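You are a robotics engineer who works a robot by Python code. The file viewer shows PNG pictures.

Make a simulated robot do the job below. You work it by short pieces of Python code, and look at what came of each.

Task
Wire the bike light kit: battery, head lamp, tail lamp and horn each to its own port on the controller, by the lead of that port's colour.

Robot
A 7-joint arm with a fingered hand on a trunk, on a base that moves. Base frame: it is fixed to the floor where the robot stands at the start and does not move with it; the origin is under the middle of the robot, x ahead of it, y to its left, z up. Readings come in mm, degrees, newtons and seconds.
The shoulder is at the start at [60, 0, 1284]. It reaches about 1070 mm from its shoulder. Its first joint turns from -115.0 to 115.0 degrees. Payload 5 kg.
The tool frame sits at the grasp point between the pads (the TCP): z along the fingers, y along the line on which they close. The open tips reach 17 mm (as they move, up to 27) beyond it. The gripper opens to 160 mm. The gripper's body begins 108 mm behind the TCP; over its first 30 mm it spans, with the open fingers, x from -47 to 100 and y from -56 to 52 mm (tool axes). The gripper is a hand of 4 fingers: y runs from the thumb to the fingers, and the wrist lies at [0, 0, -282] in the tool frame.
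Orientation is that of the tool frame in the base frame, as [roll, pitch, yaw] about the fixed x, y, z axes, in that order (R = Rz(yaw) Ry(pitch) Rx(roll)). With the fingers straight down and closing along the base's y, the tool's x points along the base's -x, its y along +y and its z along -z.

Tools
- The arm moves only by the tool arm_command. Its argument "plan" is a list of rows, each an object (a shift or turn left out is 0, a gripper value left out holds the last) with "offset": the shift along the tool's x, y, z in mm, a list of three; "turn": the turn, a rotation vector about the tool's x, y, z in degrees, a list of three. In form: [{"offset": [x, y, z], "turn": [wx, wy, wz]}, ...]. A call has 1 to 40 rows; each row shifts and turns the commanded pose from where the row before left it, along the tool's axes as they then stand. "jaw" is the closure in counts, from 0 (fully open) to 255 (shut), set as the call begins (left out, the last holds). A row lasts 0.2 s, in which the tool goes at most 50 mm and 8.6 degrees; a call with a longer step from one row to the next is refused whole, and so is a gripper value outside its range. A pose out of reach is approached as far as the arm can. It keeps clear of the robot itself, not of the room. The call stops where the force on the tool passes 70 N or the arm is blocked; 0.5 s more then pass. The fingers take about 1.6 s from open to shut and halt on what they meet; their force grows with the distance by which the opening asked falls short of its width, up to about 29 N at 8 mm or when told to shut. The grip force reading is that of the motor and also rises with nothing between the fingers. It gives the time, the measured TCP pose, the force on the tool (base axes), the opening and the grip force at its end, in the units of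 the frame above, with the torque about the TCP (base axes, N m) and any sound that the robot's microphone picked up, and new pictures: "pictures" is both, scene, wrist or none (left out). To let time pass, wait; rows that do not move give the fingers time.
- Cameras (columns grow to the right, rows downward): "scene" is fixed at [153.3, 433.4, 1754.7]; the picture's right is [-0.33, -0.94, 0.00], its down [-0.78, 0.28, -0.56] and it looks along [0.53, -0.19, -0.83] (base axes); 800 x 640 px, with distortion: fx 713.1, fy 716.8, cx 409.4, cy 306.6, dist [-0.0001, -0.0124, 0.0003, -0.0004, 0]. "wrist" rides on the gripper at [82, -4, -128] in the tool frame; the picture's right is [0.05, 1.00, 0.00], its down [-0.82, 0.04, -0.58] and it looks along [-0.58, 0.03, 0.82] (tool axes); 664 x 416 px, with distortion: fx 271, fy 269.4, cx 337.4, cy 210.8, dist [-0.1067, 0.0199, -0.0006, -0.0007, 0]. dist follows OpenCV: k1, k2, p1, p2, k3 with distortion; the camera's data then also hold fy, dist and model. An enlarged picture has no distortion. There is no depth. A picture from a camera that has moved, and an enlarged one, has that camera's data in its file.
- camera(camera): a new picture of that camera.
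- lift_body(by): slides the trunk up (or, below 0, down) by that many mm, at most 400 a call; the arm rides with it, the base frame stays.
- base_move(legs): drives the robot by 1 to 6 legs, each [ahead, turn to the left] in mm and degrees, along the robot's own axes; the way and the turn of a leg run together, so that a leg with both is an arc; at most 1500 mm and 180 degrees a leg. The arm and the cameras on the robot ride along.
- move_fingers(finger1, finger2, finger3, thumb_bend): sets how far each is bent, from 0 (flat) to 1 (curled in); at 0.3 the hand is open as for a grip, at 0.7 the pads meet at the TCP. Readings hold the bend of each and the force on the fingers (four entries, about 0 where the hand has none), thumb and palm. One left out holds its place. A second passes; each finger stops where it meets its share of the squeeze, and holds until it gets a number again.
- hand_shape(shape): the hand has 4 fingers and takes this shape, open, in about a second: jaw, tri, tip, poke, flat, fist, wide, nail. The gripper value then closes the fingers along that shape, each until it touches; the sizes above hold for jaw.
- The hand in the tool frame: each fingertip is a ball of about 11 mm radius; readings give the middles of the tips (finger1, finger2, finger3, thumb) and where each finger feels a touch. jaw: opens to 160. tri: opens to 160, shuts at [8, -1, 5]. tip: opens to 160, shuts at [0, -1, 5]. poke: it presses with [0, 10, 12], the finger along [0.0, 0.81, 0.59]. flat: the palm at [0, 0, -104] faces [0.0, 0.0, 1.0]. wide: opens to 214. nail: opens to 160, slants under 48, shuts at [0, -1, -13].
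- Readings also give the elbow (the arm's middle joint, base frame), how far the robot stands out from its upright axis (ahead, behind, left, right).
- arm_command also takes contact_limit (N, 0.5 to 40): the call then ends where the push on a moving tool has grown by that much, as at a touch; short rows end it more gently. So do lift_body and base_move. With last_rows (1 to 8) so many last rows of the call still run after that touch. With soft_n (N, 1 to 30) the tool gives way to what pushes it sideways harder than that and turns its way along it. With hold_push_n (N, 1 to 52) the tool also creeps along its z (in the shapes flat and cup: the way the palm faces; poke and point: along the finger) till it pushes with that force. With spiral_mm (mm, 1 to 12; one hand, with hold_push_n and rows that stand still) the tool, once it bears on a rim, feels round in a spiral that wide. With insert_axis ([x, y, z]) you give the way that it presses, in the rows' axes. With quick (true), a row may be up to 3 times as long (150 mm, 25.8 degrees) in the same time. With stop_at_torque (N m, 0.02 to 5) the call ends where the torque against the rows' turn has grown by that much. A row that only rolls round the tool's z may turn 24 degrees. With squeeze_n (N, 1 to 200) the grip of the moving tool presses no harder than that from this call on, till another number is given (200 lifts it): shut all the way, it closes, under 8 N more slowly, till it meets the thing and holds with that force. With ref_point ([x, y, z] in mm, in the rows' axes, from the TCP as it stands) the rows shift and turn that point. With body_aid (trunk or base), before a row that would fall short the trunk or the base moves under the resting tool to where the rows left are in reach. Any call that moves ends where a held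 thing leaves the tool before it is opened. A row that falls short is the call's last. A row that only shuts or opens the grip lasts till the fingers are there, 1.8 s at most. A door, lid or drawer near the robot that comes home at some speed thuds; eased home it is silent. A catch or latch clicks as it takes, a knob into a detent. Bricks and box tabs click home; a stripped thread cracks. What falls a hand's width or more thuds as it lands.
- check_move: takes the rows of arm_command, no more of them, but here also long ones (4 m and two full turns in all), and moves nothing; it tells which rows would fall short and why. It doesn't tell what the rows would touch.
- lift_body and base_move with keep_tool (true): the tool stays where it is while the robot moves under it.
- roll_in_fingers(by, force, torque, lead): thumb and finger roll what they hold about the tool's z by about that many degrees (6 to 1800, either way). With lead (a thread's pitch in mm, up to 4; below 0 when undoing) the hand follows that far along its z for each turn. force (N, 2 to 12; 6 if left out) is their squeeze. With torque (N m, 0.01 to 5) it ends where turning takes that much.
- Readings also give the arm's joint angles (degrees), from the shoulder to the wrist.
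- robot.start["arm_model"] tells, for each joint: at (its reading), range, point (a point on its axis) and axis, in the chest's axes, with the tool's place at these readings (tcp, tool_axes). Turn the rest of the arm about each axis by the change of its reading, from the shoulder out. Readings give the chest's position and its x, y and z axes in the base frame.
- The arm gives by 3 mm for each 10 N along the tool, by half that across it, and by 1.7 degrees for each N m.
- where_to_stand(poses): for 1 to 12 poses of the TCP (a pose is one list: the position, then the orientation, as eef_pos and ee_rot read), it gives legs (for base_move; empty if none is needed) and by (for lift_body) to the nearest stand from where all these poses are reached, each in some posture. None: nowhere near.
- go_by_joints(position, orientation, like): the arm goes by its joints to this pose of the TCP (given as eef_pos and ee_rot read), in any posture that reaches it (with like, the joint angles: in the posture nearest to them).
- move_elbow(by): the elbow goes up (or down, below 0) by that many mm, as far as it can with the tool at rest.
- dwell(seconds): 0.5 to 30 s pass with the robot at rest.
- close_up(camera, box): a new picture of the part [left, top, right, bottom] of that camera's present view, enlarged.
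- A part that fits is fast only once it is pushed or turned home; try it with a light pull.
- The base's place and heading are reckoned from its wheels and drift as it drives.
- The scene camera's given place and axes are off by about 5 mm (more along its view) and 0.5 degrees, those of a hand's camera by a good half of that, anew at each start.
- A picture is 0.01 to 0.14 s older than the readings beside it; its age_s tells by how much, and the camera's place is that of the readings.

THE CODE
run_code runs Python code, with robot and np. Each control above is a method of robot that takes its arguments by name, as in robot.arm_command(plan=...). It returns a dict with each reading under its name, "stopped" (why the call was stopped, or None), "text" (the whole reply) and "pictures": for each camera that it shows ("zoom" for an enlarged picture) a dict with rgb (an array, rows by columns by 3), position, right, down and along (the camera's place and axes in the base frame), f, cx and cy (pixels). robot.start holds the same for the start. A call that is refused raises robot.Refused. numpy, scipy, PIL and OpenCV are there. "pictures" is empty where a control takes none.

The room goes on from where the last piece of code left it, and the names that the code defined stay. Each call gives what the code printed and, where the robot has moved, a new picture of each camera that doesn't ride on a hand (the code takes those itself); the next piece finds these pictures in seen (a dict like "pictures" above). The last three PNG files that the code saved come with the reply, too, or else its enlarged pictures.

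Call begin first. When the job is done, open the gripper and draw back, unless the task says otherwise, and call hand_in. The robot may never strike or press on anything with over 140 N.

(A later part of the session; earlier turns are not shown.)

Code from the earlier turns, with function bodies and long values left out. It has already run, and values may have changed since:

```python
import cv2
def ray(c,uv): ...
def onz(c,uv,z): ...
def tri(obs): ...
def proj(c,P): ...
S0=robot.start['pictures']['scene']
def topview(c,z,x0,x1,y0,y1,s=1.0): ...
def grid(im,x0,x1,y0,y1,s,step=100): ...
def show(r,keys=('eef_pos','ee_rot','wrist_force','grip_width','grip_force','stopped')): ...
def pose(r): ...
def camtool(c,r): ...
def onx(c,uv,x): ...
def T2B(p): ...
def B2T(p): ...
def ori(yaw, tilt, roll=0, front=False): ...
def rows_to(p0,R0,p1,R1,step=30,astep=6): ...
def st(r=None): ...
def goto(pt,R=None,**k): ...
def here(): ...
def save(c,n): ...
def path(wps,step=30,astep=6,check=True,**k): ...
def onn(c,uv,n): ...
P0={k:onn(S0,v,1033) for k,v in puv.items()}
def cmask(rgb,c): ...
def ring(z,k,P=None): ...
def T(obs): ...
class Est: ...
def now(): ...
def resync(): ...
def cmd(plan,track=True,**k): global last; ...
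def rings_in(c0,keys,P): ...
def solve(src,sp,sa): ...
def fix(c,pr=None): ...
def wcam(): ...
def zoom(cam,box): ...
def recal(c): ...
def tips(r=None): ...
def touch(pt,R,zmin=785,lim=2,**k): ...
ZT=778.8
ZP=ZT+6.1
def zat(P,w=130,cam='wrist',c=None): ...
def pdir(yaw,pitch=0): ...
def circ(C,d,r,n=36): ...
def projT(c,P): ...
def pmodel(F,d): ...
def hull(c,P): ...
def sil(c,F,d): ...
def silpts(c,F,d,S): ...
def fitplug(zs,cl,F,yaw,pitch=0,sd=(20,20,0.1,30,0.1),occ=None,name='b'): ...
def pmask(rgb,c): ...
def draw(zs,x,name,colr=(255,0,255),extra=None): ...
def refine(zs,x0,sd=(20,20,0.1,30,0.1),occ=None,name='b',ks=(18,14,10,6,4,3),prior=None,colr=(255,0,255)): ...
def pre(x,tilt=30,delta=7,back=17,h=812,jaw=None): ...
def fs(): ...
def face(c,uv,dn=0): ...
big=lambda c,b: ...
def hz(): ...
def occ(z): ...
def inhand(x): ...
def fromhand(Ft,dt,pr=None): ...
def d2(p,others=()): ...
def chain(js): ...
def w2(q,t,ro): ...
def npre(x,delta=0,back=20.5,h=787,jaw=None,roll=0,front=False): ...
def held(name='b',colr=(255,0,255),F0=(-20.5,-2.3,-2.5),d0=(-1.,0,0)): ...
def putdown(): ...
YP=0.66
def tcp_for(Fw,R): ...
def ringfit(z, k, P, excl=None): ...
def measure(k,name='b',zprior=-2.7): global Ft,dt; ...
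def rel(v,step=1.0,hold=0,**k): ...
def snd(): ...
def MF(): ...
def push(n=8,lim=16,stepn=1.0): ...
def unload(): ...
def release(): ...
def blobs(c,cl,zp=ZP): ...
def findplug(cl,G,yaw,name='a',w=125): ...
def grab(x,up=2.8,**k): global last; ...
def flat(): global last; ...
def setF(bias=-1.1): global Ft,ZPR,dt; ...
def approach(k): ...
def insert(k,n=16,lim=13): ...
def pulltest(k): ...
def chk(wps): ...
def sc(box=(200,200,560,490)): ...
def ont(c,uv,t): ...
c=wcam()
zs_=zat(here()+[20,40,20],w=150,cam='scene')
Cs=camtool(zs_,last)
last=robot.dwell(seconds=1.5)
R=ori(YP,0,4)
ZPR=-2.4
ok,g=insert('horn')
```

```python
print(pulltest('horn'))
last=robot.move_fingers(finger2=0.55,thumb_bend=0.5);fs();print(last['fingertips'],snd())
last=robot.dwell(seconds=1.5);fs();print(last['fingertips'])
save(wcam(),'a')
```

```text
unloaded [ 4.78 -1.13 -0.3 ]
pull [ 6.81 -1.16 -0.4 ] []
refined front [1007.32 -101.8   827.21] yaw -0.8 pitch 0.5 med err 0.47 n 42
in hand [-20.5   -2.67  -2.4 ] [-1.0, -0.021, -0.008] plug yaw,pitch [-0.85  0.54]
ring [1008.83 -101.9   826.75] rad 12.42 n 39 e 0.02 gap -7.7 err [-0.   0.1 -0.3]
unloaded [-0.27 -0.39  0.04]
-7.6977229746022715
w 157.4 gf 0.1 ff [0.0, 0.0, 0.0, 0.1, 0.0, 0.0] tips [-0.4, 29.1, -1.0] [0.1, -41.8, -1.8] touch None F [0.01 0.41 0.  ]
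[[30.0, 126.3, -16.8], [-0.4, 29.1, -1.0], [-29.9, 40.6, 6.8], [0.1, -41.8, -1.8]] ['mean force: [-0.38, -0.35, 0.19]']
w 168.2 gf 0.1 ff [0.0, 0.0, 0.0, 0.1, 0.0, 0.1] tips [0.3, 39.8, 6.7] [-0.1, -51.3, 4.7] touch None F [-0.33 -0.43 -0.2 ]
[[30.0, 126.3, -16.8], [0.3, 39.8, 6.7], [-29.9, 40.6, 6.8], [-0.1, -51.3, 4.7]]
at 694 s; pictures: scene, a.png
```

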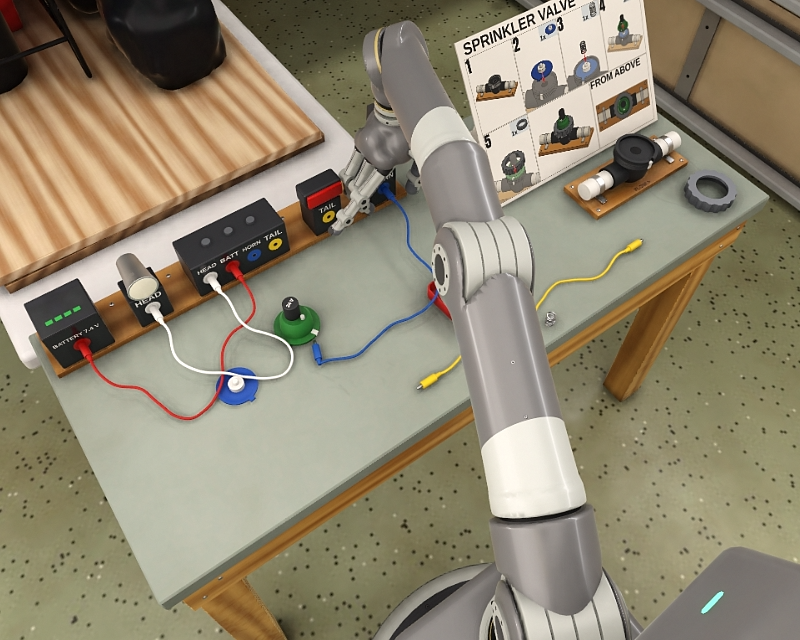

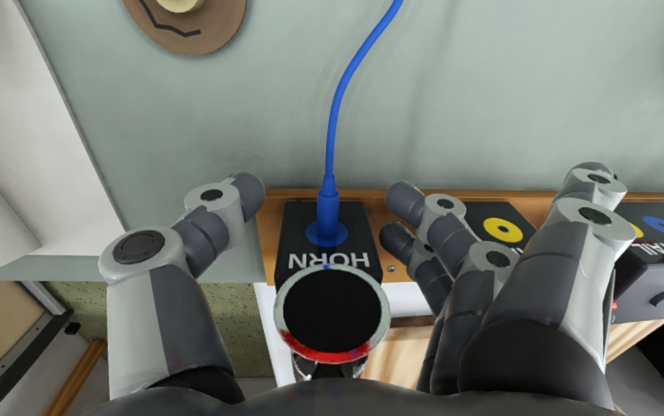

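```python
def unload():
    for i in range(6):
        F=MF()
        if np.linalg.norm(F)<1.3: break
        rel(F*np.array([0.3,0.18,0.18]),hold=3)
    print('unloaded',MF())
rel([-45,0,4],step=5,contact_limit=3);assert not last['stopped']
rel([-20,0,70],step=12)
last=robot.hand_shape(shape='nail')
goto([800,60,930],ori(0,-5),jaw=216);cmd([{}]*5);st()
c=wcam();save(c,'b');print(blobs(c,'b'))
xb2=findplug('b',[803,155,ZP],-10,w=150)
```

```text
t 702.5 T [800.54  60.93 928.2 ] rot [-179.8, -4.9, -164.0] F [-0.06  0.54 -0.2 ] w 23.9 gf 0.0 J [20.8, 20.3, 12.9, 91.9, -31.0, 87.1, -122.2] stop None
[array([775.03, -43.05, 784.9 ]), array([804.64, 161.38, 784.9 ])]
plug front [818.84 156.76 784.9 ] yaw -19.8 pitch -0.0 med err 1.32 n 74
refined front [821.74 155.84 784.9 ] yaw -20.1 pitch -0.0 med err 0.05 n 73
at 703 s; pictures: scene, b.png, a.png
```

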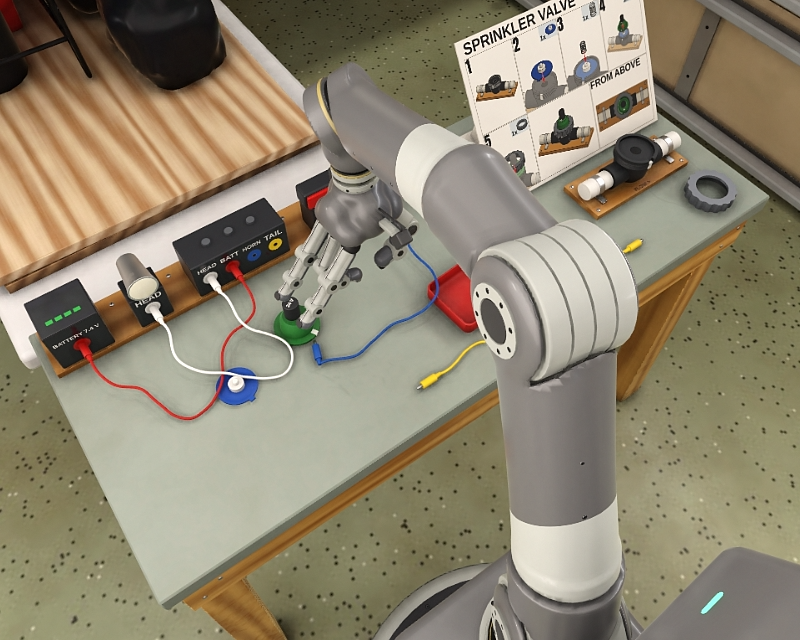

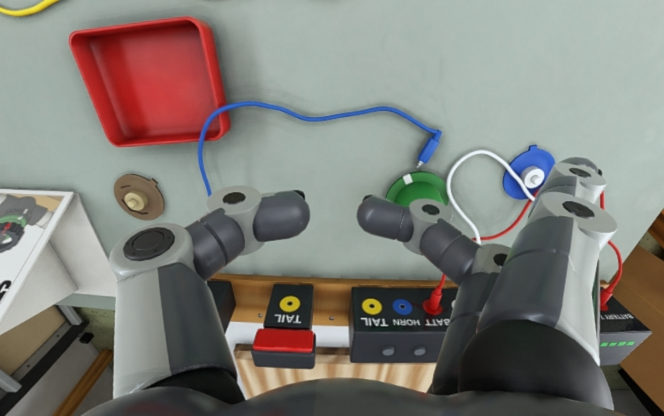

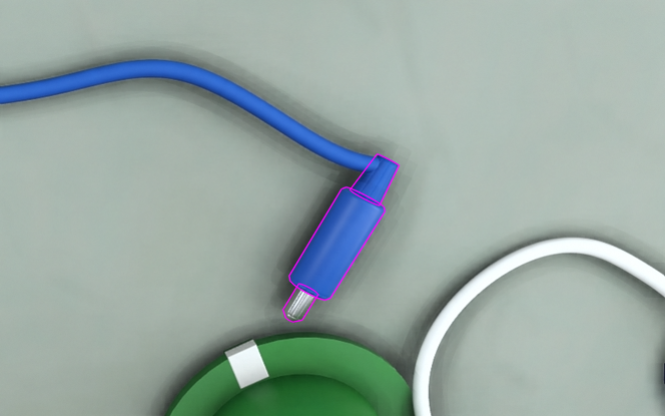

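```python
W=[([790,120,930],ori(-70,0)),([790,140,920],ori(-130,0)),([802,160,900],ori(-190,0))]
print(chk(W+[([802,163,779],None),([705,150,779],ori(-130,0))]))
path(W,jaw=222)
goto([800,162,822],step=8,contact_limit=3);st()
xb2=refine(zat([808,161,ZP]),xb2,name='a');save(wcam(),'b')
```

```text
every row is in reach
t 713.3 T [800.17 163.2  822.3 ] rot [-179.9, -0.2, 6.2] F [ 0.25 -0.59 -0.3 ] w 20.3 gf 0.0 J [-4.8, 21.6, -5.9, 105.9, -13.8, 61.5, 80.8] stop None
refined front [820.48 155.84 784.89] yaw -20.2 pitch 0.0 med err 0.49 n 104
at 713 s; pictures: scene, a.png, b.png
```

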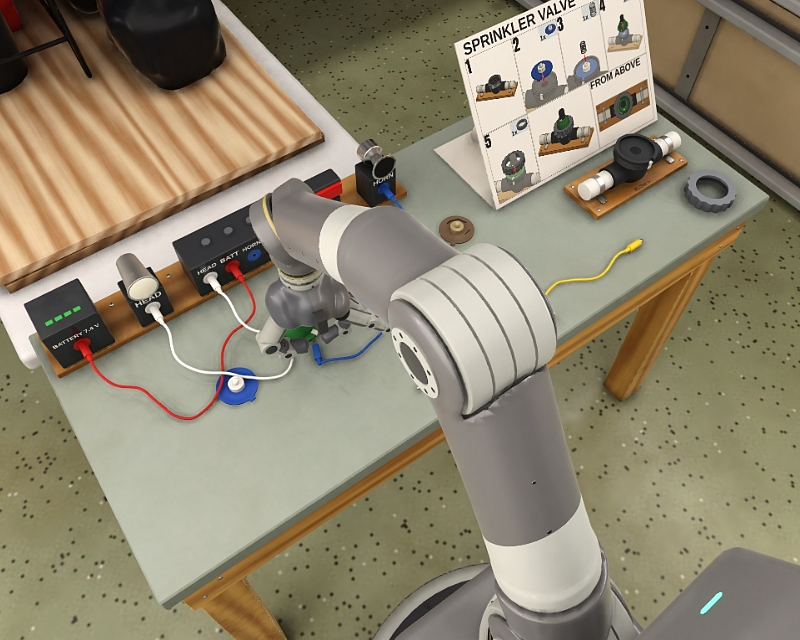

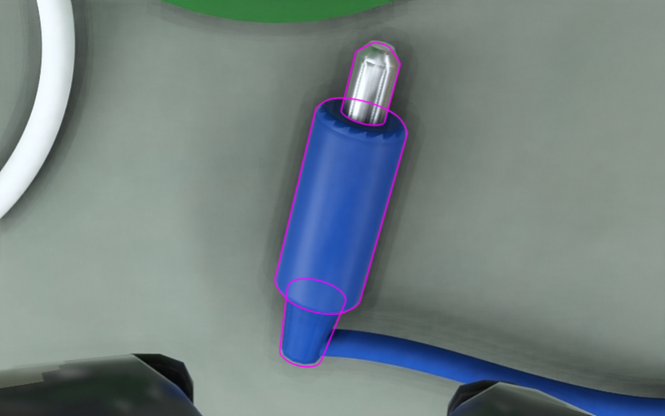

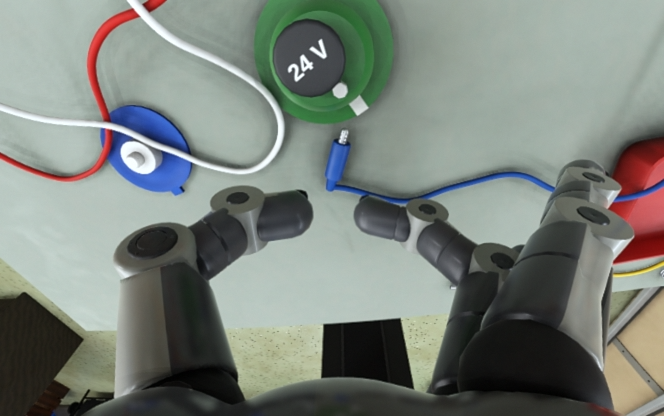

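```python
def light(x,up=1.5,**k):
    tcp=npre(x,h=794,**k)
    goto([tcp[0],tcp[1],777],step=1.5,contact_limit=2);zt_=pose(last)[0][2];print('down',here(),last.get('touch'))
    if zt_<781.5: cmd([{'offset':[0,0,-up]},{}])
    cmd([{}]*6,jaw=255,squeeze_n=5);fs()
    goto(here()+[0,0,16],step=8);cmd([{}]*3,jaw=255,squeeze_n=9);fs()
    flat()
    return last['finger forces'][1]>2
assert light(xb2,back=16,delta=8,front=True)
path([([795,160,815],None),([740,155,812],ori(15,0,0,True)),([705,150,800],ori(50,0,0,True))],step=6,astep=3);st();fs()
save(wcam(),'b')
putdown();last=robot.dwell(seconds=1)
save(wcam(),'a');print(blobs(wcam(),'b'))
```

```text
down [805.33 157.58 778.5 ] [None, None, None, [0.4, -23.1, -0.2]]
w 3.8 gf 4.9 ff [3.6, 3.3, 1.7, 0.0, 3.4, 0.0] tips [0.6, 10.9, -12.3] [-0.5, -16.8, -13.9] touch [[30.3, 111.2, 4.4], [1.3, 2.4, -4.7], [-30.0, 114.0, 3.8], [0.0, -7.8, -4.6]] F [-2.18 -2.19  5.  ]
w 2.4 gf 9.4 ff [0.0, 7.5, 0.0, 0.1, 7.6, 0.1] tips [0.0, 11.9, -11.1] [-0.5, -16.8, -13.9] touch [None, [0.6, 2.7, -4.1], None, [-0.3, -7.3, -2.8]] F [ 0.12  0.07 -0.3 ]
t 734.8 T [704.2  150.55 799.9 ] rot [179.9, 0.0, 65.6] F [ 0.17 -0.88 -0.1 ] w 115.9 gf 7.9 J [3.3, 11.9, 2.0, 124.2, -14.1, 51.0, 25.9] stop None
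   >> touch: [-, [0.4, 2.3, -3.8], -, [-0.2, -7.1, -2.9]]
w 115.9 gf 7.9 ff [0.0, 7.8, 0.1, 0.0, 7.9, 0.0] tips [0.0, 11.9, -11.1] [-0.5, -16.8, -13.9] touch [None, [0.4, 2.3, -3.8], None, [-0.2, -7.1, -2.9]] F [ 0.17 -0.88 -0.1 ]
[array([699.16, 163.47, 784.9 ]), array([689.89, 151.25, 784.9 ]), array([ 900.39, -113.46,  784.9 ]), array([ 885.21, -111.99,  784.9 ]), array([ 860.54, -116.38,  784.9 ])]
at 740 s; pictures: scene, b.png, a.png
```

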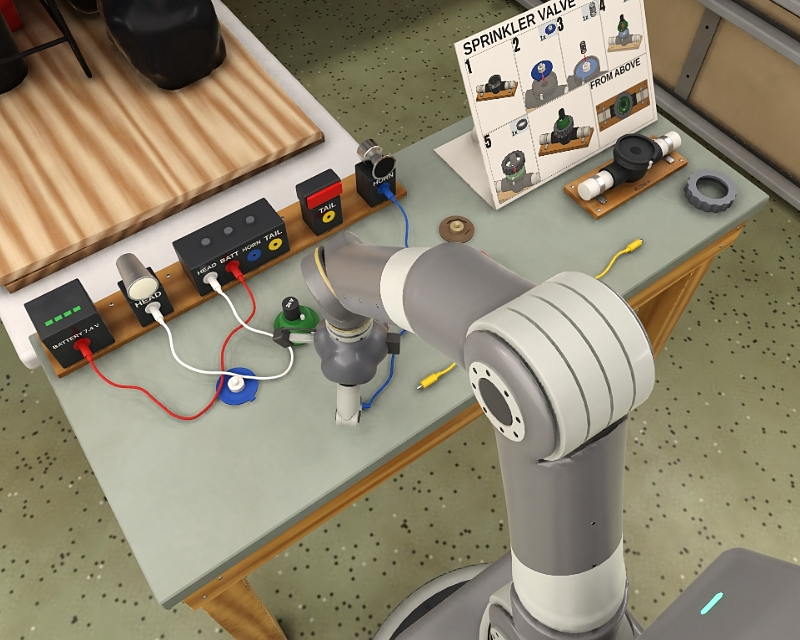

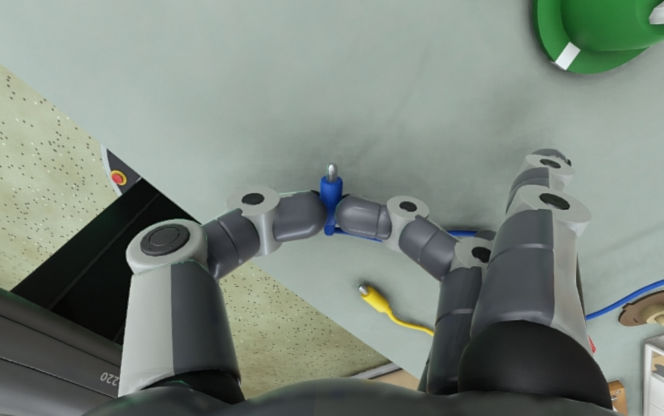

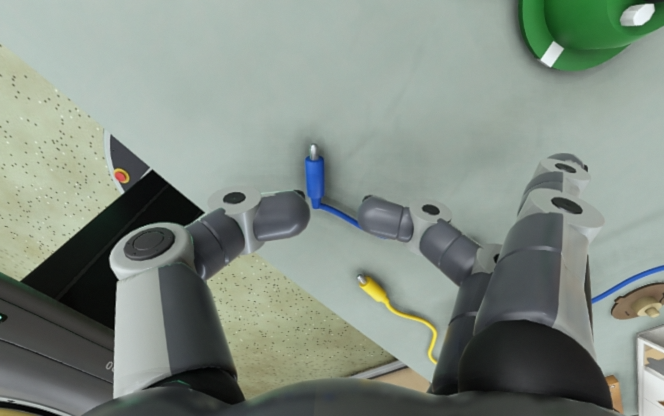

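```python
xb2=findplug('b',[698,161,ZP],54,name='c')
G=xb2[:3]-20*pdir(xb2[3])
W=[([705,150,900],None),([705,150,905],ori(-40,0)),([G[0],G[1],890],ori(xb2[3]-3,0))]
print(chk(W+[([G[0],G[1],779],None)]))
path(W,jaw=218);goto([G[0],G[1],817],step=10,contact_limit=3);st()
xb2=refine(zat(G),xb2,name='a')
grab(xb2,back=20.5,up=2.2,delta=-3);Ft,dt=held(colr=(255,255,0));setF(-1.8)
```

```text
plug front [703.99 169.09 784.91] yaw 52.5 pitch 0.0 med err 0.78 n 108
refined front [703.94 168.97 784.91] yaw 52.4 pitch 0.0 med err 0.03 n 107
every row is in reach
t 750.6 T [693.09 153.17 816.  ] rot [179.4, 0.1, -114.7] F [ 0.6   0.66 -0.4 ] w 24.0 gf 0.0 J [8.2, 9.1, 7.0, 125.0, -15.2, 54.0, -154.3] stop None
refined front [705.02 170.86 784.9 ] yaw 52.6 pitch 0.0 med err 0.46 n 100
down [691.2  156.41 777.8 ] [None, None, None, [-0.6, -24.0, -1.5]]
shut [690.68 156.76 781.6 ]
w 3.7 gf 5.1 ff [0.1, 4.4, 3.3, 0.0, 3.8, 0.0] tips [-0.6, 10.1, -11.7] [-0.6, -16.5, -14.1] touch [None, [-0.7, 2.9, -5.3], [-29.6, 113.3, 1.8], [0.1, -8.3, -6.4]] F [-0.99  0.9   3.5 ]
w 3.5 gf 9.1 ff [0.0, 6.5, 0.1, 0.0, 6.2, 0.1] tips [-0.6, 10.1, -11.7] [-0.3, -16.0, -13.5] touch [None, [-0.6, 3.3, -4.5], None, [-0.4, -7.6, -5.3]] F [ 0.08  0.29 -0.1 ]
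w 131.3 gf 14.2 ff [0.0, 14.3, 0.0, 0.1, 14.2, 0.0] tips [0.5, 11.1, -10.5] [-0.8, -15.9, -13.2] touch [None, [-0.7, 3.3, -2.4], None, [0.0, -7.1, -3.7]] F [-0.33  0.3  -0.5 ]
[[29.5, 127.1, -17.2], [0.5, 11.1, -10.5], [-30.3, 127.3, -17.1], [-0.8, -15.9, -13.2]]
refined front [705.32 170.82 798.9 ] yaw 49.9 pitch 0.9 med err 0.39 n 38
in hand [-21.54  -1.86  -0.88] [-1.0, 0.005, -0.018]
Ft [-20.05  -1.87  -2.68]
at 766 s; pictures: scene, c.png, a.png, b.png
```

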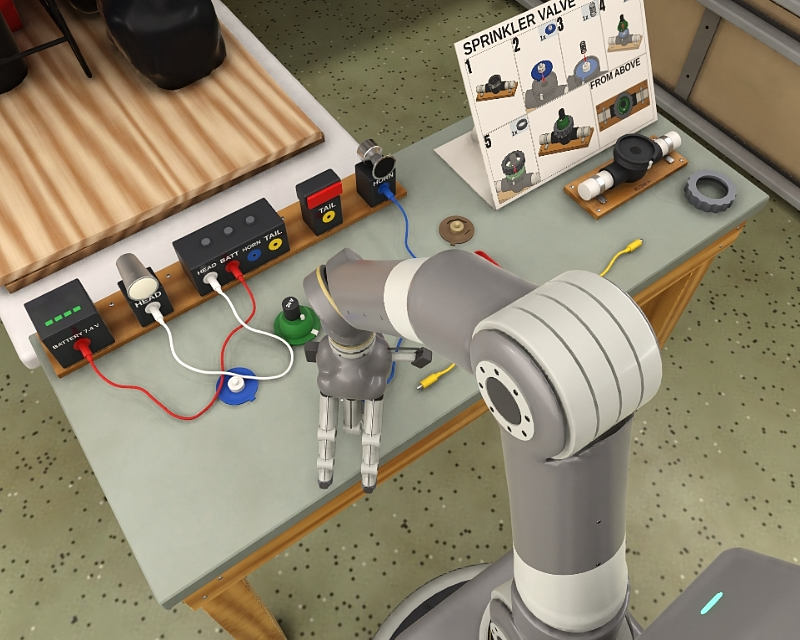

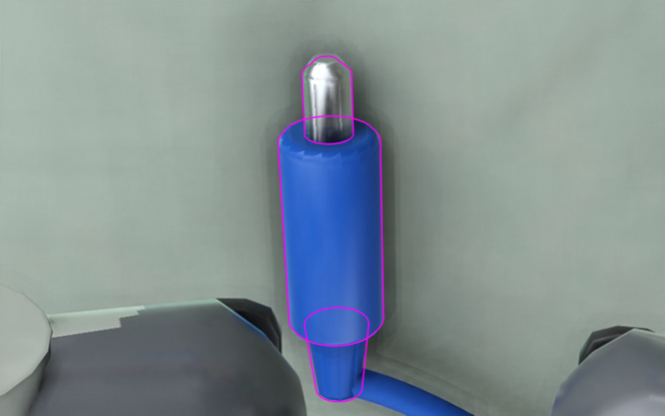

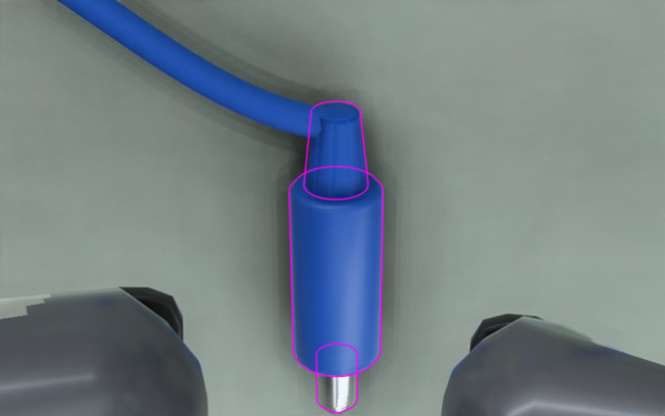

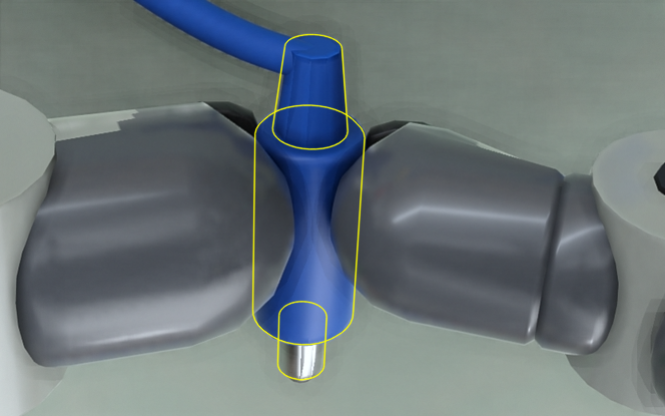

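```python
R=ori(YP,0,28)
W=[([705,140,880],None),([800,90,905],ori(25,0,5)),([890,90,900],ori(10,0,20)),([938,155,880],R),(tcp_for(P0['cN']+[-36,0,0],R),R)]
print(chk(W+[(tcp_for(P0['cN'],R),R)]))
path(W[:4],step=10,astep=3);st();fs()
path(W[4:],step=8,astep=3,contact_limit=3);st();fs()
save(wcam(),'c')
print(approach('cN'))
```

```text
every row is in reach
t 774.1 T [937.93 157.16 880.9 ] rot [152.3, 0.0, -163.5] F [-0.32 -0.01 -0.7 ] w 131.3 gf 15.0 J [14.6, 41.7, 4.7, 68.7, -2.5, 91.7, -136.0] stop None
   >> touch: [-, [0.3, 3.4, -3.0], -, [0.6, -6.4, -3.5]]
w 131.3 gf 15.0 ff [0.0, 14.9, 0.0, 0.0, 15.1, 0.1] tips [0.5, 11.1, -10.5] [-0.8, -15.9, -13.2] touch [None, [0.3, 3.4, -3.0], None, [0.6, -6.4, -3.5]] F [-0.32 -0.01 -0.7 ]
t 776.9 T [948.92 161.11 827.  ] rot [152.3, 0.0, -163.5] F [-0.49 -0.28  0.1 ] w 131.3 gf 15.1 J [13.5, 46.1, 3.8, 69.2, 0.8, 86.0, -136.0] stop None
   >> touch: [-, [-0.4, 2.7, -3.1], -, [-0.3, -6.2, -4.4]]
w 131.3 gf 15.1 ff [0.0, 15.0, 0.0, 0.0, 15.1, 0.1] tips [0.5, 11.1, -10.5] [-0.8, -15.9, -13.2] touch [None, [-0.4, 2.7, -3.1], None, [-0.3, -6.2, -4.4]] F [-0.49 -0.28  0.1 ]
refined front [969.49 158.66 828.05] yaw 1.0 pitch -0.0 med err 0.44 n 41
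in hand [-20.13  -1.91  -2.68] [-1.0, 0.005, 0.003] plug yaw,pitch [ 1.04 -0.05]
ring [1003.33  159.57  828.81] rad 12.71 n 120 e 0.04 gap 25.3 err [-0.01  0.69  0.33]
refined front [984.35 161.2  826.55] yaw 1.0 pitch -0.1 med err 0.54 n 40
in hand [-20.14  -1.92  -2.68] [-1.0, 0.004, 0.004] plug yaw,pitch [ 1.04 -0.11]
ring [1004.93  160.25  827.23] rad 12.56 n 111 e 0.04 gap 12.0 err [ 0.01 -1.02  0.27]
refined front [992.99 158.45 827.24] yaw 1.0 pitch -0.2 med err 0.51 n 37
in hand [-20.18  -1.95  -2.68] [-1.0, 0.003, 0.005] plug yaw,pitch [ 0.99 -0.17]
ring [1004.76  158.75  827.47] rad 12.57 n 86 e 0.03 gap 3.1 err [-0.    0.29 -0.07]
w 131.3 gf 15.3 ff [0.0, 15.0, 0.0, 0.0, 15.2, 0.1] tips [0.5, 11.1, -10.5] [-0.8, -15.9, -13.2] touch [None, [-0.6, 3.4, -3.1], None, [0.8, -6.7, -3.9]] F [ 0.1  -0.76  0.4 ]
(np.float64(3.0802634035252634), array([-0.  ,  0.29, -0.07]))
at 780 s; pictures: scene, c.png, a.png
```

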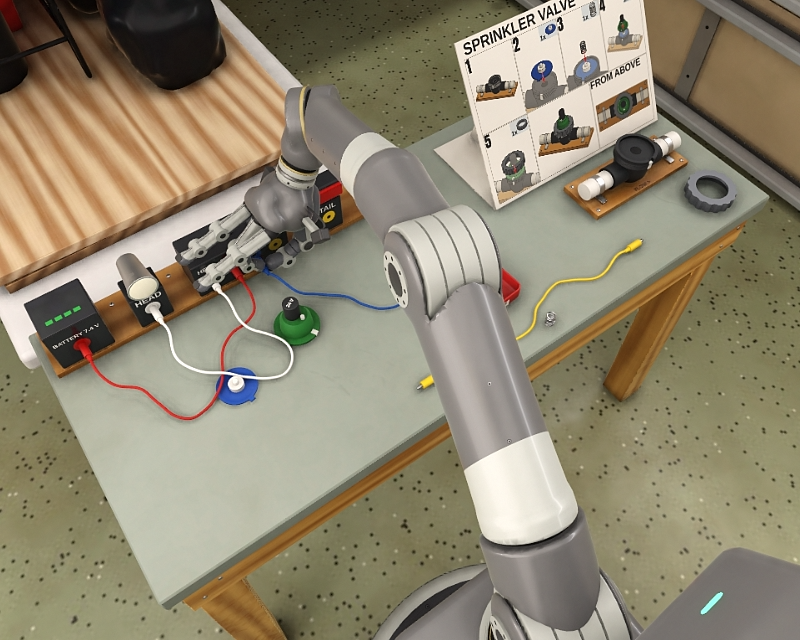

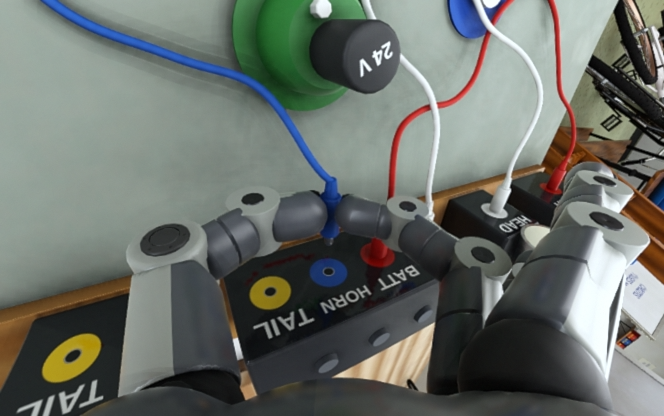

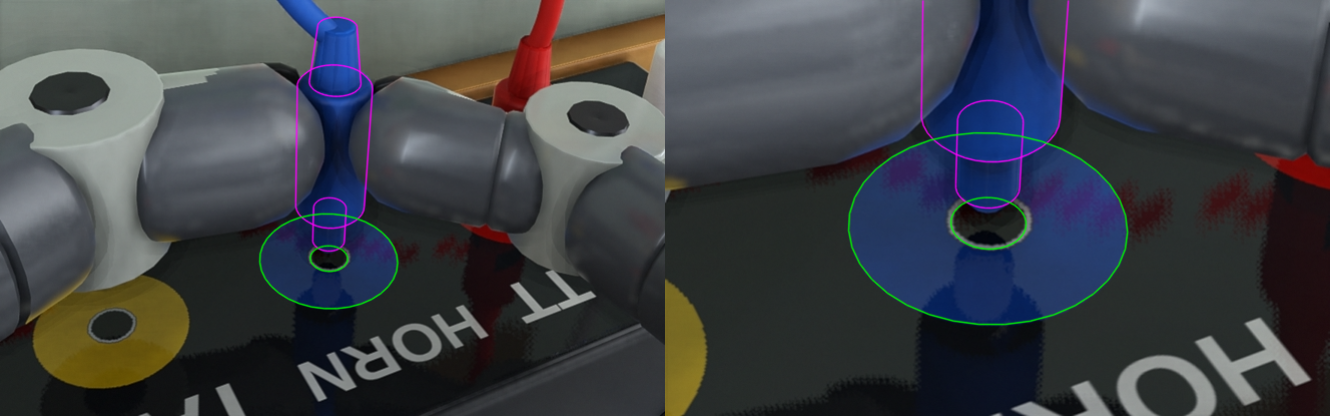

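```python
ok,g=insert('cN');print(ok,g)
if ok:
    print(pulltest('cN'));release()
    path([([880,100,930],ori(0,5)),([740,-120,980],ori(0,-10))]);st()
    c=wcam();save(c,'a');print({k:blobs(c,k) for k in 'y'})
    for hd in (90,80):
        print(hd,chk([([700,30,930],ori(30,0)),([667,44,880],ori(hd,0)),([667,44,779],None)]))
```

```text
0 [973.82 162.8  826.  ] F [-0.36 -0.07 -0.29] [0.0, 15.0, 0.1, 0.1, 15.3, 0.0] []
1 [974.74 161.29 825.2 ] F [-0.32  0.78  0.2 ] [0.0, 15.5, 0.0, 0.0, 14.9, 0.0] []
2 [975.91 162.1  827.  ] F [-2.47  0.38 -0.29] [0.0, 15.3, 0.0, 0.0, 15.2, 0.0] []
3 [977.16 161.02 825.8 ] F [-3.63  0.17 -0.12] [0.1, 15.6, 0.0, 0.0, 14.8, 0.0] []
4 [977.61 161.52 826.7 ] F [-4.59  1.18 -1.75] [0.0, 15.4, 0.0, 0.0, 15.4, 0.0] []
5 [978.75 162.96 827.6 ] F [-6.57  0.65 -0.58] [0.0, 15.6, 0.0, 0.1, 15.0, 0.0] []
6 [979.56 162.53 826.5 ] F [-8.81  0.33  0.09] [0.0, 15.9, 0.0, 0.0, 15.6, 0.1] []
7 [982.13 161.69 825.9 ] F [-8.07 -0.09 -0.98] [0.0, 15.6, 0.0, 0.1, 16.1, 0.0] []
8 [986.15 161.18 825.4 ] F [-8.08  0.43  1.53] [0.0, 16.1, 0.0, 0.0, 15.4, 0.0] ['heard: snap']
9 [986.65 161.14 825.6 ] F [-7.91  0.22  0.35] [0.0, 16.0, 0.1, 0.0, 15.5, 0.1] []
10 [985.65 160.91 825.5 ] F [-8.02  0.56 -0.17] [0.0, 15.9, 0.1, 0.0, 15.7, 0.0] []
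11 [985.87 160.95 825.5 ] F [-9.12  0.06  0.14] [0.0, 16.0, 0.0, 0.0, 15.7, 0.1] []
12 [985.85 161.99 828.1 ] F [-11.77  -0.22  -0.44] [0.0, 16.6, 0.0, 0.0, 17.0, 0.1] []
13 [988.01 161.9  824.7 ] F [-12.9    0.31  -0.57] [0.0, 16.8, 0.1, 0.0, 16.7, 0.0] []
14 [988.55 161.96 827.  ] F [-12.17  -0.34  -1.42] [0.0, 15.7, 0.0, 0.0, 17.4, 0.1] []
15 [988.86 161.97 826.9 ] F [-13.08  -0.82  -0.07] [0.1, 16.2, 0.0, 0.1, 17.3, 0.0] []
refined front [1009.68  158.77  828.88] yaw -0.0 pitch -0.3 med err 0.37 n 21
Traceback (most recent call last):
  File "code41", line 20, in insert
    g=measure(k,'b',ZPR)[0];fs();return snap,g
      ~~~~~~~^^^^^^^^^^^
  File "code33", line 13, in measure
    C,rad,n,e=ringfit(z,k,P0[k],cv2.dilate(ex,np.ones((7,7)))>0)
              ~~~~~~~^^^^^^^^^^^^^^^^^^^^^^^^^^^^^^^^^^^^^^^^^^^
  File "code31", line 18, in ringfit
    s=least_squares(lambda x:np.linalg.norm(pts-x[:2],axis=1)-x[2],[0,0,rad],loss='cauchy',f_scale=0.15)
  File "code31", line 18, in <lambda>
    s=least_squares(lambda x:np.linalg.norm(pts-x[:2],axis=1)-x[2],[0,0,rad],loss='cauchy',f_scale=0.15)
                                            ~~~^~~~~~
ValueError: operands could not be broadcast together with shapes (0,) (2,)
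at 797 s; pictures: scene, 1111_zoom.png, 1112_zoom.png
```

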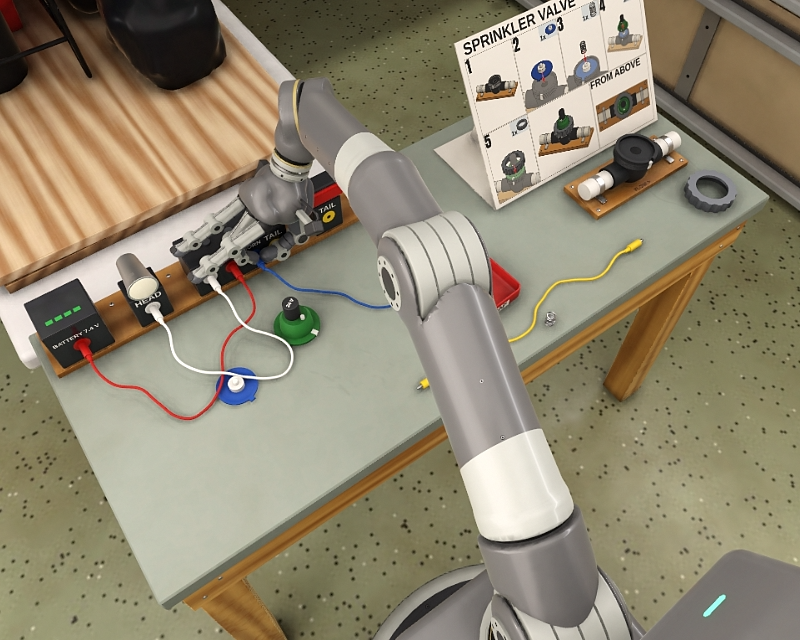

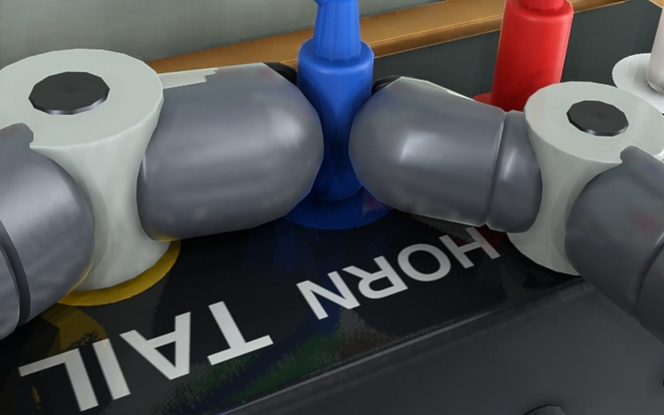

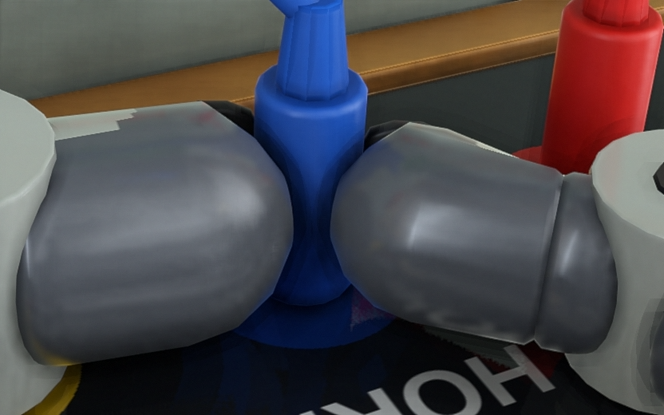

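```python
def pulltest(k=None):
    unload()
    for i in range(5):
        rel(-0.6*pdir(YP),hold=3);print('pull',MF(),snd()[1:])
        if MF()[0]>2.2: break
    save(zoom('wrist',[245,150,415,270]),'b');unload()
pulltest();release()
path([([880,100,930],ori(0,5)),([740,-120,980],ori(0,-10))]);st()
c=wcam();save(c,'a');print({k:blobs(c,k) for k in 'y'})
for hd in (90,80):
    print(hd,chk([([700,30,930],ori(30,0)),([667,44,880],ori(hd,0)),([667,44,779],None)]))
```

```text
unloaded [-0.19 -0.46  0.23]
pull [1.5  1.21 2.38] []
pull [5.38 1.32 0.95] []
unloaded [0.56 0.51 0.51]
w 21.7 gf 0.0 ff [0.0, 0.1, 0.0, 0.0, 0.1, 0.1] tips [-0.4, 21.3, -11.5] [0.6, -24.6, -14.6] touch None F [-0.13  0.66 -0.4 ]
None None
t 812.9 T [ 740.35 -119.81  978.4 ] rot [179.8, -9.8, -164.1] F [-0.47  1.28  0.7 ] w 21.8 gf 0.1 J [20.5, 23.1, -12.5, 80.6, -32.3, 102.9, -154.2] stop None
{'y': [array([ 665.44, -316.64,  784.9 ]), array([ 669.64, -336.9 ,  784.9 ]), array([ 675.01, -351.64,  784.9 ]), array([ 677.89, -412.83,  784.9 ]), array([ 679.28, -374.17,  784.9 ]), array([666.71,  38.41, 784.9 ]), array([666.33,  53.46, 784.9 ]), array([ 766.77, -399.12,  784.9 ]), array([ 782.99, -399.26,  784.9 ]), array([ 798.39, -400.6 ,  784.9 ]), array([ 818.67, -400.29,  784.9 ]), array([ 844.44, -398.35,  784.9 ]), array([ 935.  , -622.88,  784.9 ]), array([ 937.52, -472.57,  784.9 ]), array([1041.62, -138.71,  784.9 ])]}
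90 would fall short: row 5 (row 5: joint 7 at its end (1 is at the shoulder); short by 2.0 mm and 3.0 degrees; another posture of the arm reaches the last pose; with body_aid the robot looks for a place from which the rows are in reach)
80 every row is in reach
at 813 s; pictures: scene, b.png, a.png
```

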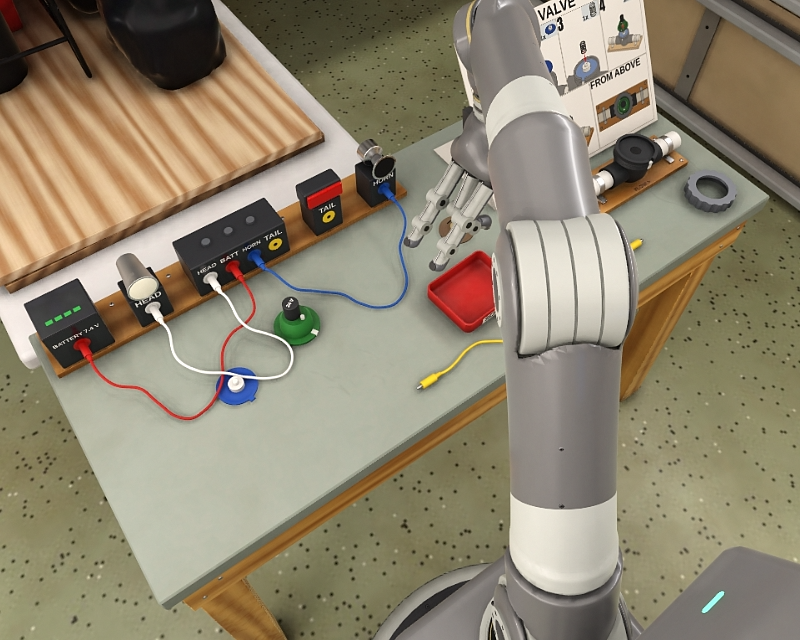

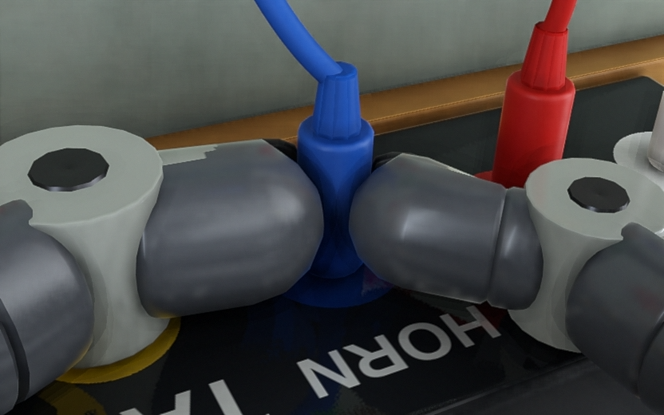

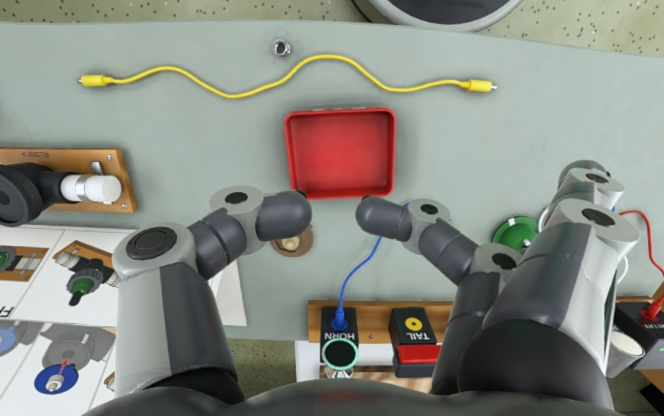

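```python
print('valve board',B2T(onz(c,(124,150),ZT+12)),B2T(onz(c,(137,211),ZT+12)),'pipe end',B2T(onz(c,(120,188),ZT+30)),'spring',B2T(onz(c,(281,48),ZT+12)))
W=[([700,-300,950],ori(-40,0)),([680,-392,890],ori(-60,0))]
print(chk(W+[([678,-392,779],None)]))
path(W,jaw=208);st()
goto([679,-392,822],step=8,contact_limit=3);st();print(last['fingertips'],last['grip_width'])
save(wcam(),'b')
xy=findplug('y',[678,-402,ZP],-90)
print(tips())
```

```text
valve board [ 761.17 -384.71  790.8 ] [ 847.5  -389.05  790.8 ] pipe end [ 806.32 -389.48  808.8 ] spring [ 643.73 -180.45  790.8 ]
every row is in reach
t 815.5 T [ 680.54 -389.2   887.7 ] rot [179.9, -0.4, 135.8] F [-1.    0.49  0.7 ] w 27.4 gf 0.1 J [41.3, 44.3, -25.1, 61.6, -10.1, 93.0, -121.4] stop None
t 818.7 T [ 680.2  -390.77  820.8 ] rot [179.9, -0.3, 135.9] F [ 1.11 -0.11  0.8 ] w 27.4 gf 0.1 J [41.5, 46.8, -23.6, 67.0, -5.7, 82.8, -118.3] stop None
[[29.4, 124.7, -15.1], [0.1, 26.2, -10.9], [-29.8, 124.6, -15.2], [0.4, -26.5, -13.2]] 27.4
plug front [ 679.08 -420.95  784.91] yaw -88.8 pitch -0.0 med err 0.75 n 107
refined front [ 679.17 -421.02  784.9 ] yaw -88.7 pitch -0.0 med err 0.07 n 107
[[ 773.36 -302.88  836.27]
 [ 702.83 -377.6   831.75]
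 [ 802.96 -354.15  836.06]
 [ 657.09 -403.78  833.96]]
at 819 s; pictures: scene, b.png, a.png
```

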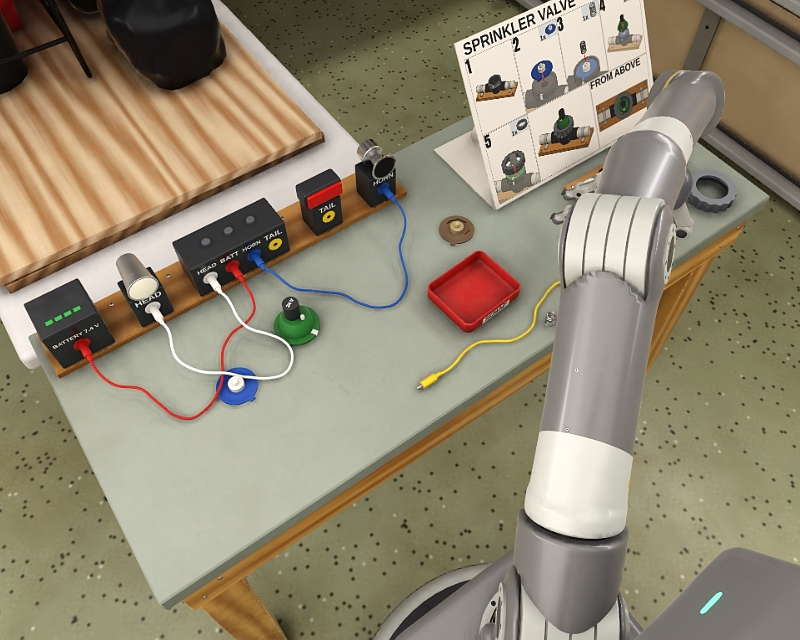

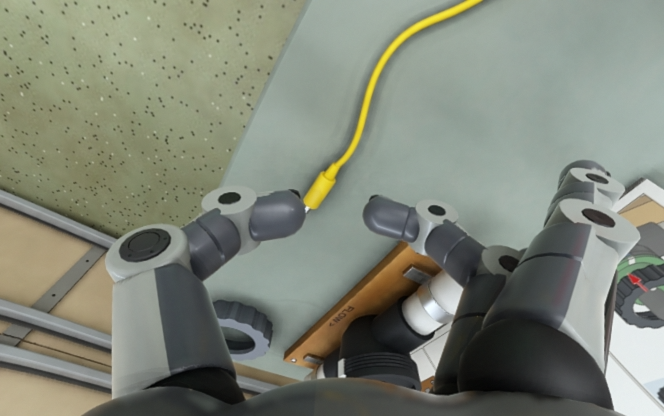

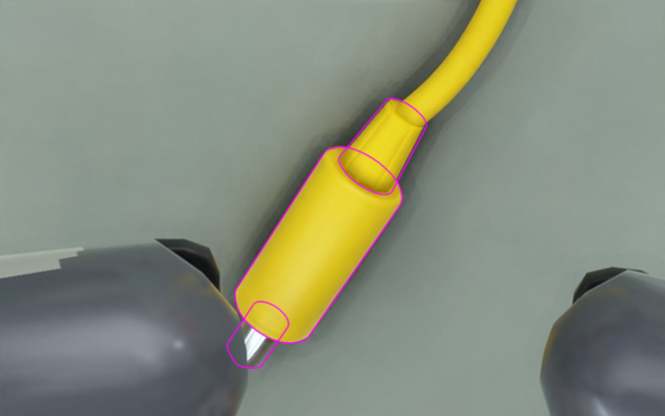

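```python
tcp=npre(xy,delta=36,back=15,h=795,jaw=204);print(tips())
goto([tcp[0],tcp[1],777],step=1.5,contact_limit=2);print('down',here(),last.get('touch'))
rel([0,0,1.2])
cmd([{}]*6,jaw=248,squeeze_n=4);fs();print(tips())
save(hz(),'b')
cmd([{}]*3,jaw=216);rel([0,0,32],step=8)
xy=findplug('y',xy[:3]-13*pdir(xy[3]),-58)
```

```text
[[ 761.73 -306.53  808.58]
 [ 701.19 -390.66  804.59]
 [ 797.44 -353.74  808.79]
 [ 658.12 -422.09  806.6 ]]
down [ 681.17 -405.7   780.  ] [None, None, None, [0.5, -28.4, -1.1]]
w 5.1 gf 3.8 ff [2.2, 2.4, 2.5, 0.0, 2.4, 0.0] tips [0.0, 10.2, -12.1] [-0.4, -17.9, -13.2] touch [[30.3, 112.7, 3.8], [2.9, 2.1, -7.1], [-30.5, 112.6, 3.0], [-2.3, -8.4, -7.9]] F [2.32 1.21 4.8 ]
[[ 752.4  -311.44  789.04]
 [ 689.64 -396.97  793.88]
 [ 788.74 -359.31  788.95]
 [ 667.49 -414.29  794.49]]
plug front [ 686.08 -419.22  784.89] yaw -68.3 pitch 0.0 med err 0.72 n 116
refined front [ 686.17 -419.14  784.87] yaw -67.9 pitch 0.0 med err 0.49 n 116
at 830 s; pictures: scene, b.png, a.png
```

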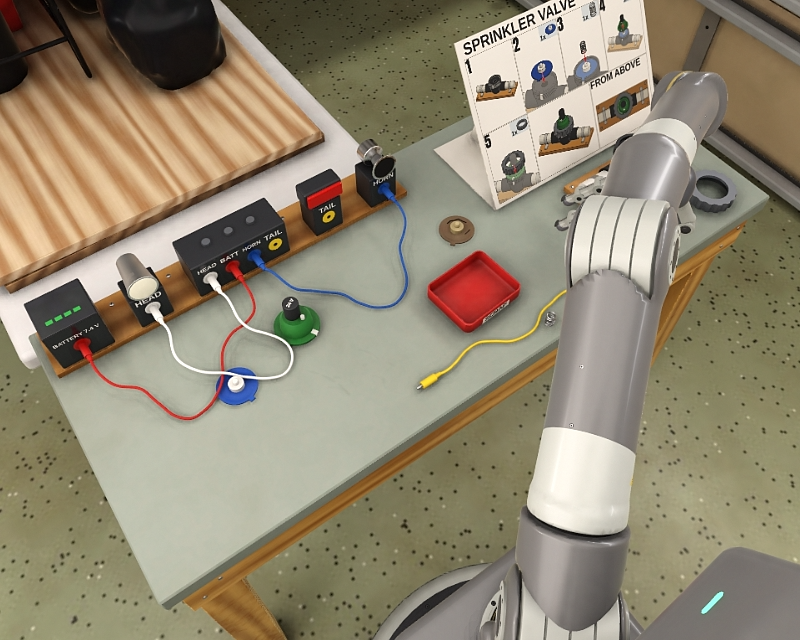

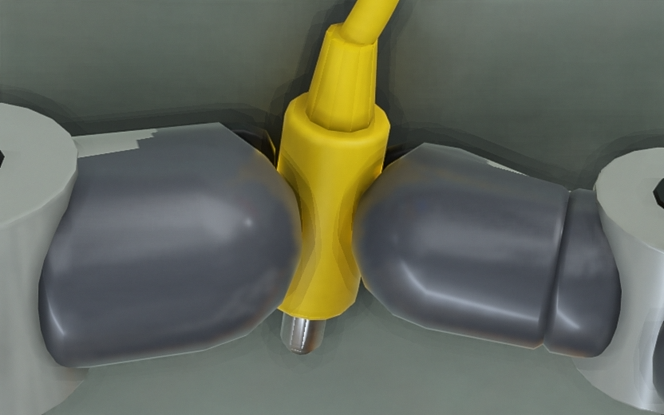

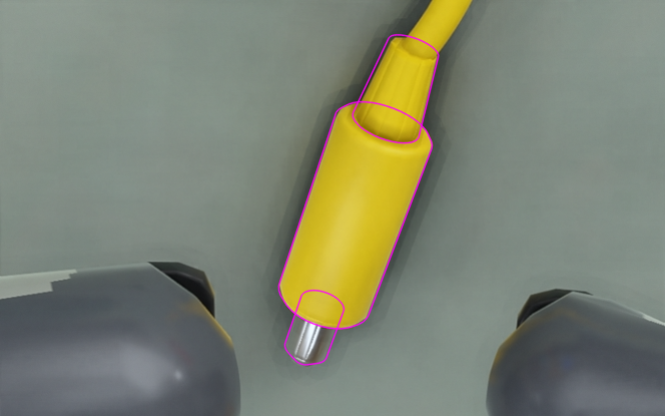

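```python
z=zoom('scene',[480,260,600,356]);save(z,'a')
save(cv2.resize(S0['rgb'][260:356,480:600],(800,640),interpolation=cv2.INTER_CUBIC),'b')
save(wcam(),'c')
```

```text
at 830 s; pictures: a.png, b.png, c.png
```

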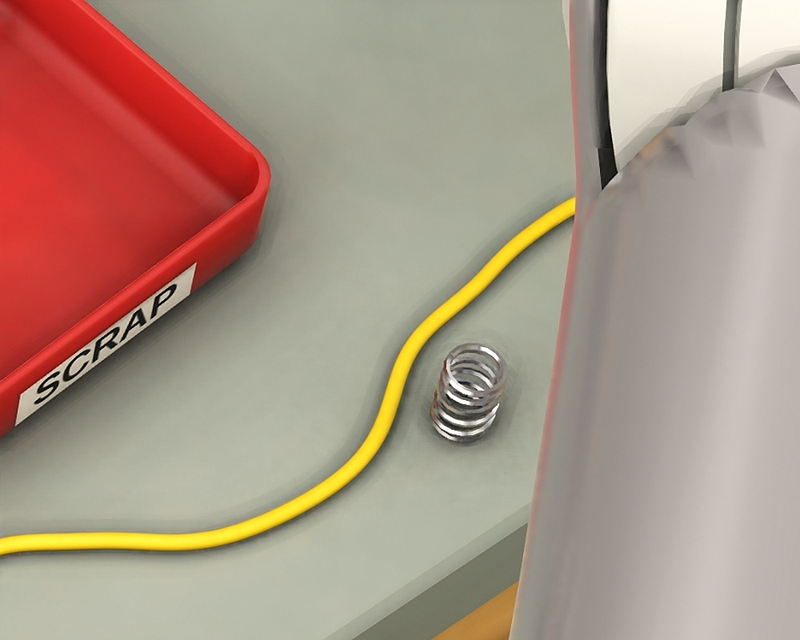

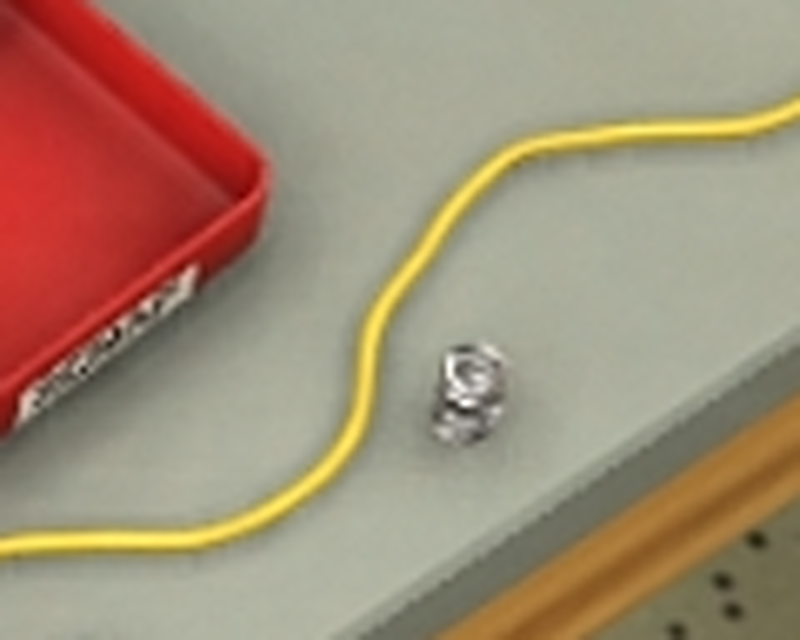

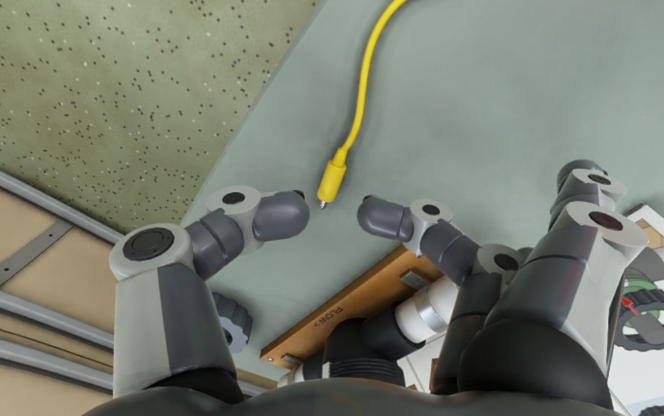

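```python
rel([0,0,80],step=15)
W=[([690,-200,950],ori(-25,0)),([700,20,930],ori(30,0)),([667,44,880],ori(80,0))]
print(chk(W+[([667,44,779],None)]))
path(W,jaw=216,step=20,astep=5);st()
goto([667,44,820],step=8,contact_limit=3);st()
save(wcam(),'b')
xy1=findplug('y',[666,52,ZP],90)
```

```text
every row is in reach
t 839.6 T [666.61  44.89 877.9 ] rot [179.8, -0.3, -84.3] F [ 0.08 -0.44 -0.2 ] w 24.4 gf 0.2 J [94.1, 35.0, 95.5, 122.4, -61.1, 79.6, -172.6] stop None
t 842.5 T [664.99  44.31 819.  ] rot [179.5, -0.4, -84.3] F [ 0.17 -0.15  0.4 ] w 24.4 gf 0.0 J [88.1, 37.6, 86.8, 126.6, -64.3, 71.2, -165.3] stop None
plug front [666.59  58.37 784.9 ] yaw 91.5 pitch 0.0 med err 0.55 n 113
refined front [666.61  58.41 784.9 ] yaw 91.5 pitch 0.0 med err 0.02 n 113
at 843 s; pictures: scene, b.png, a.png
```

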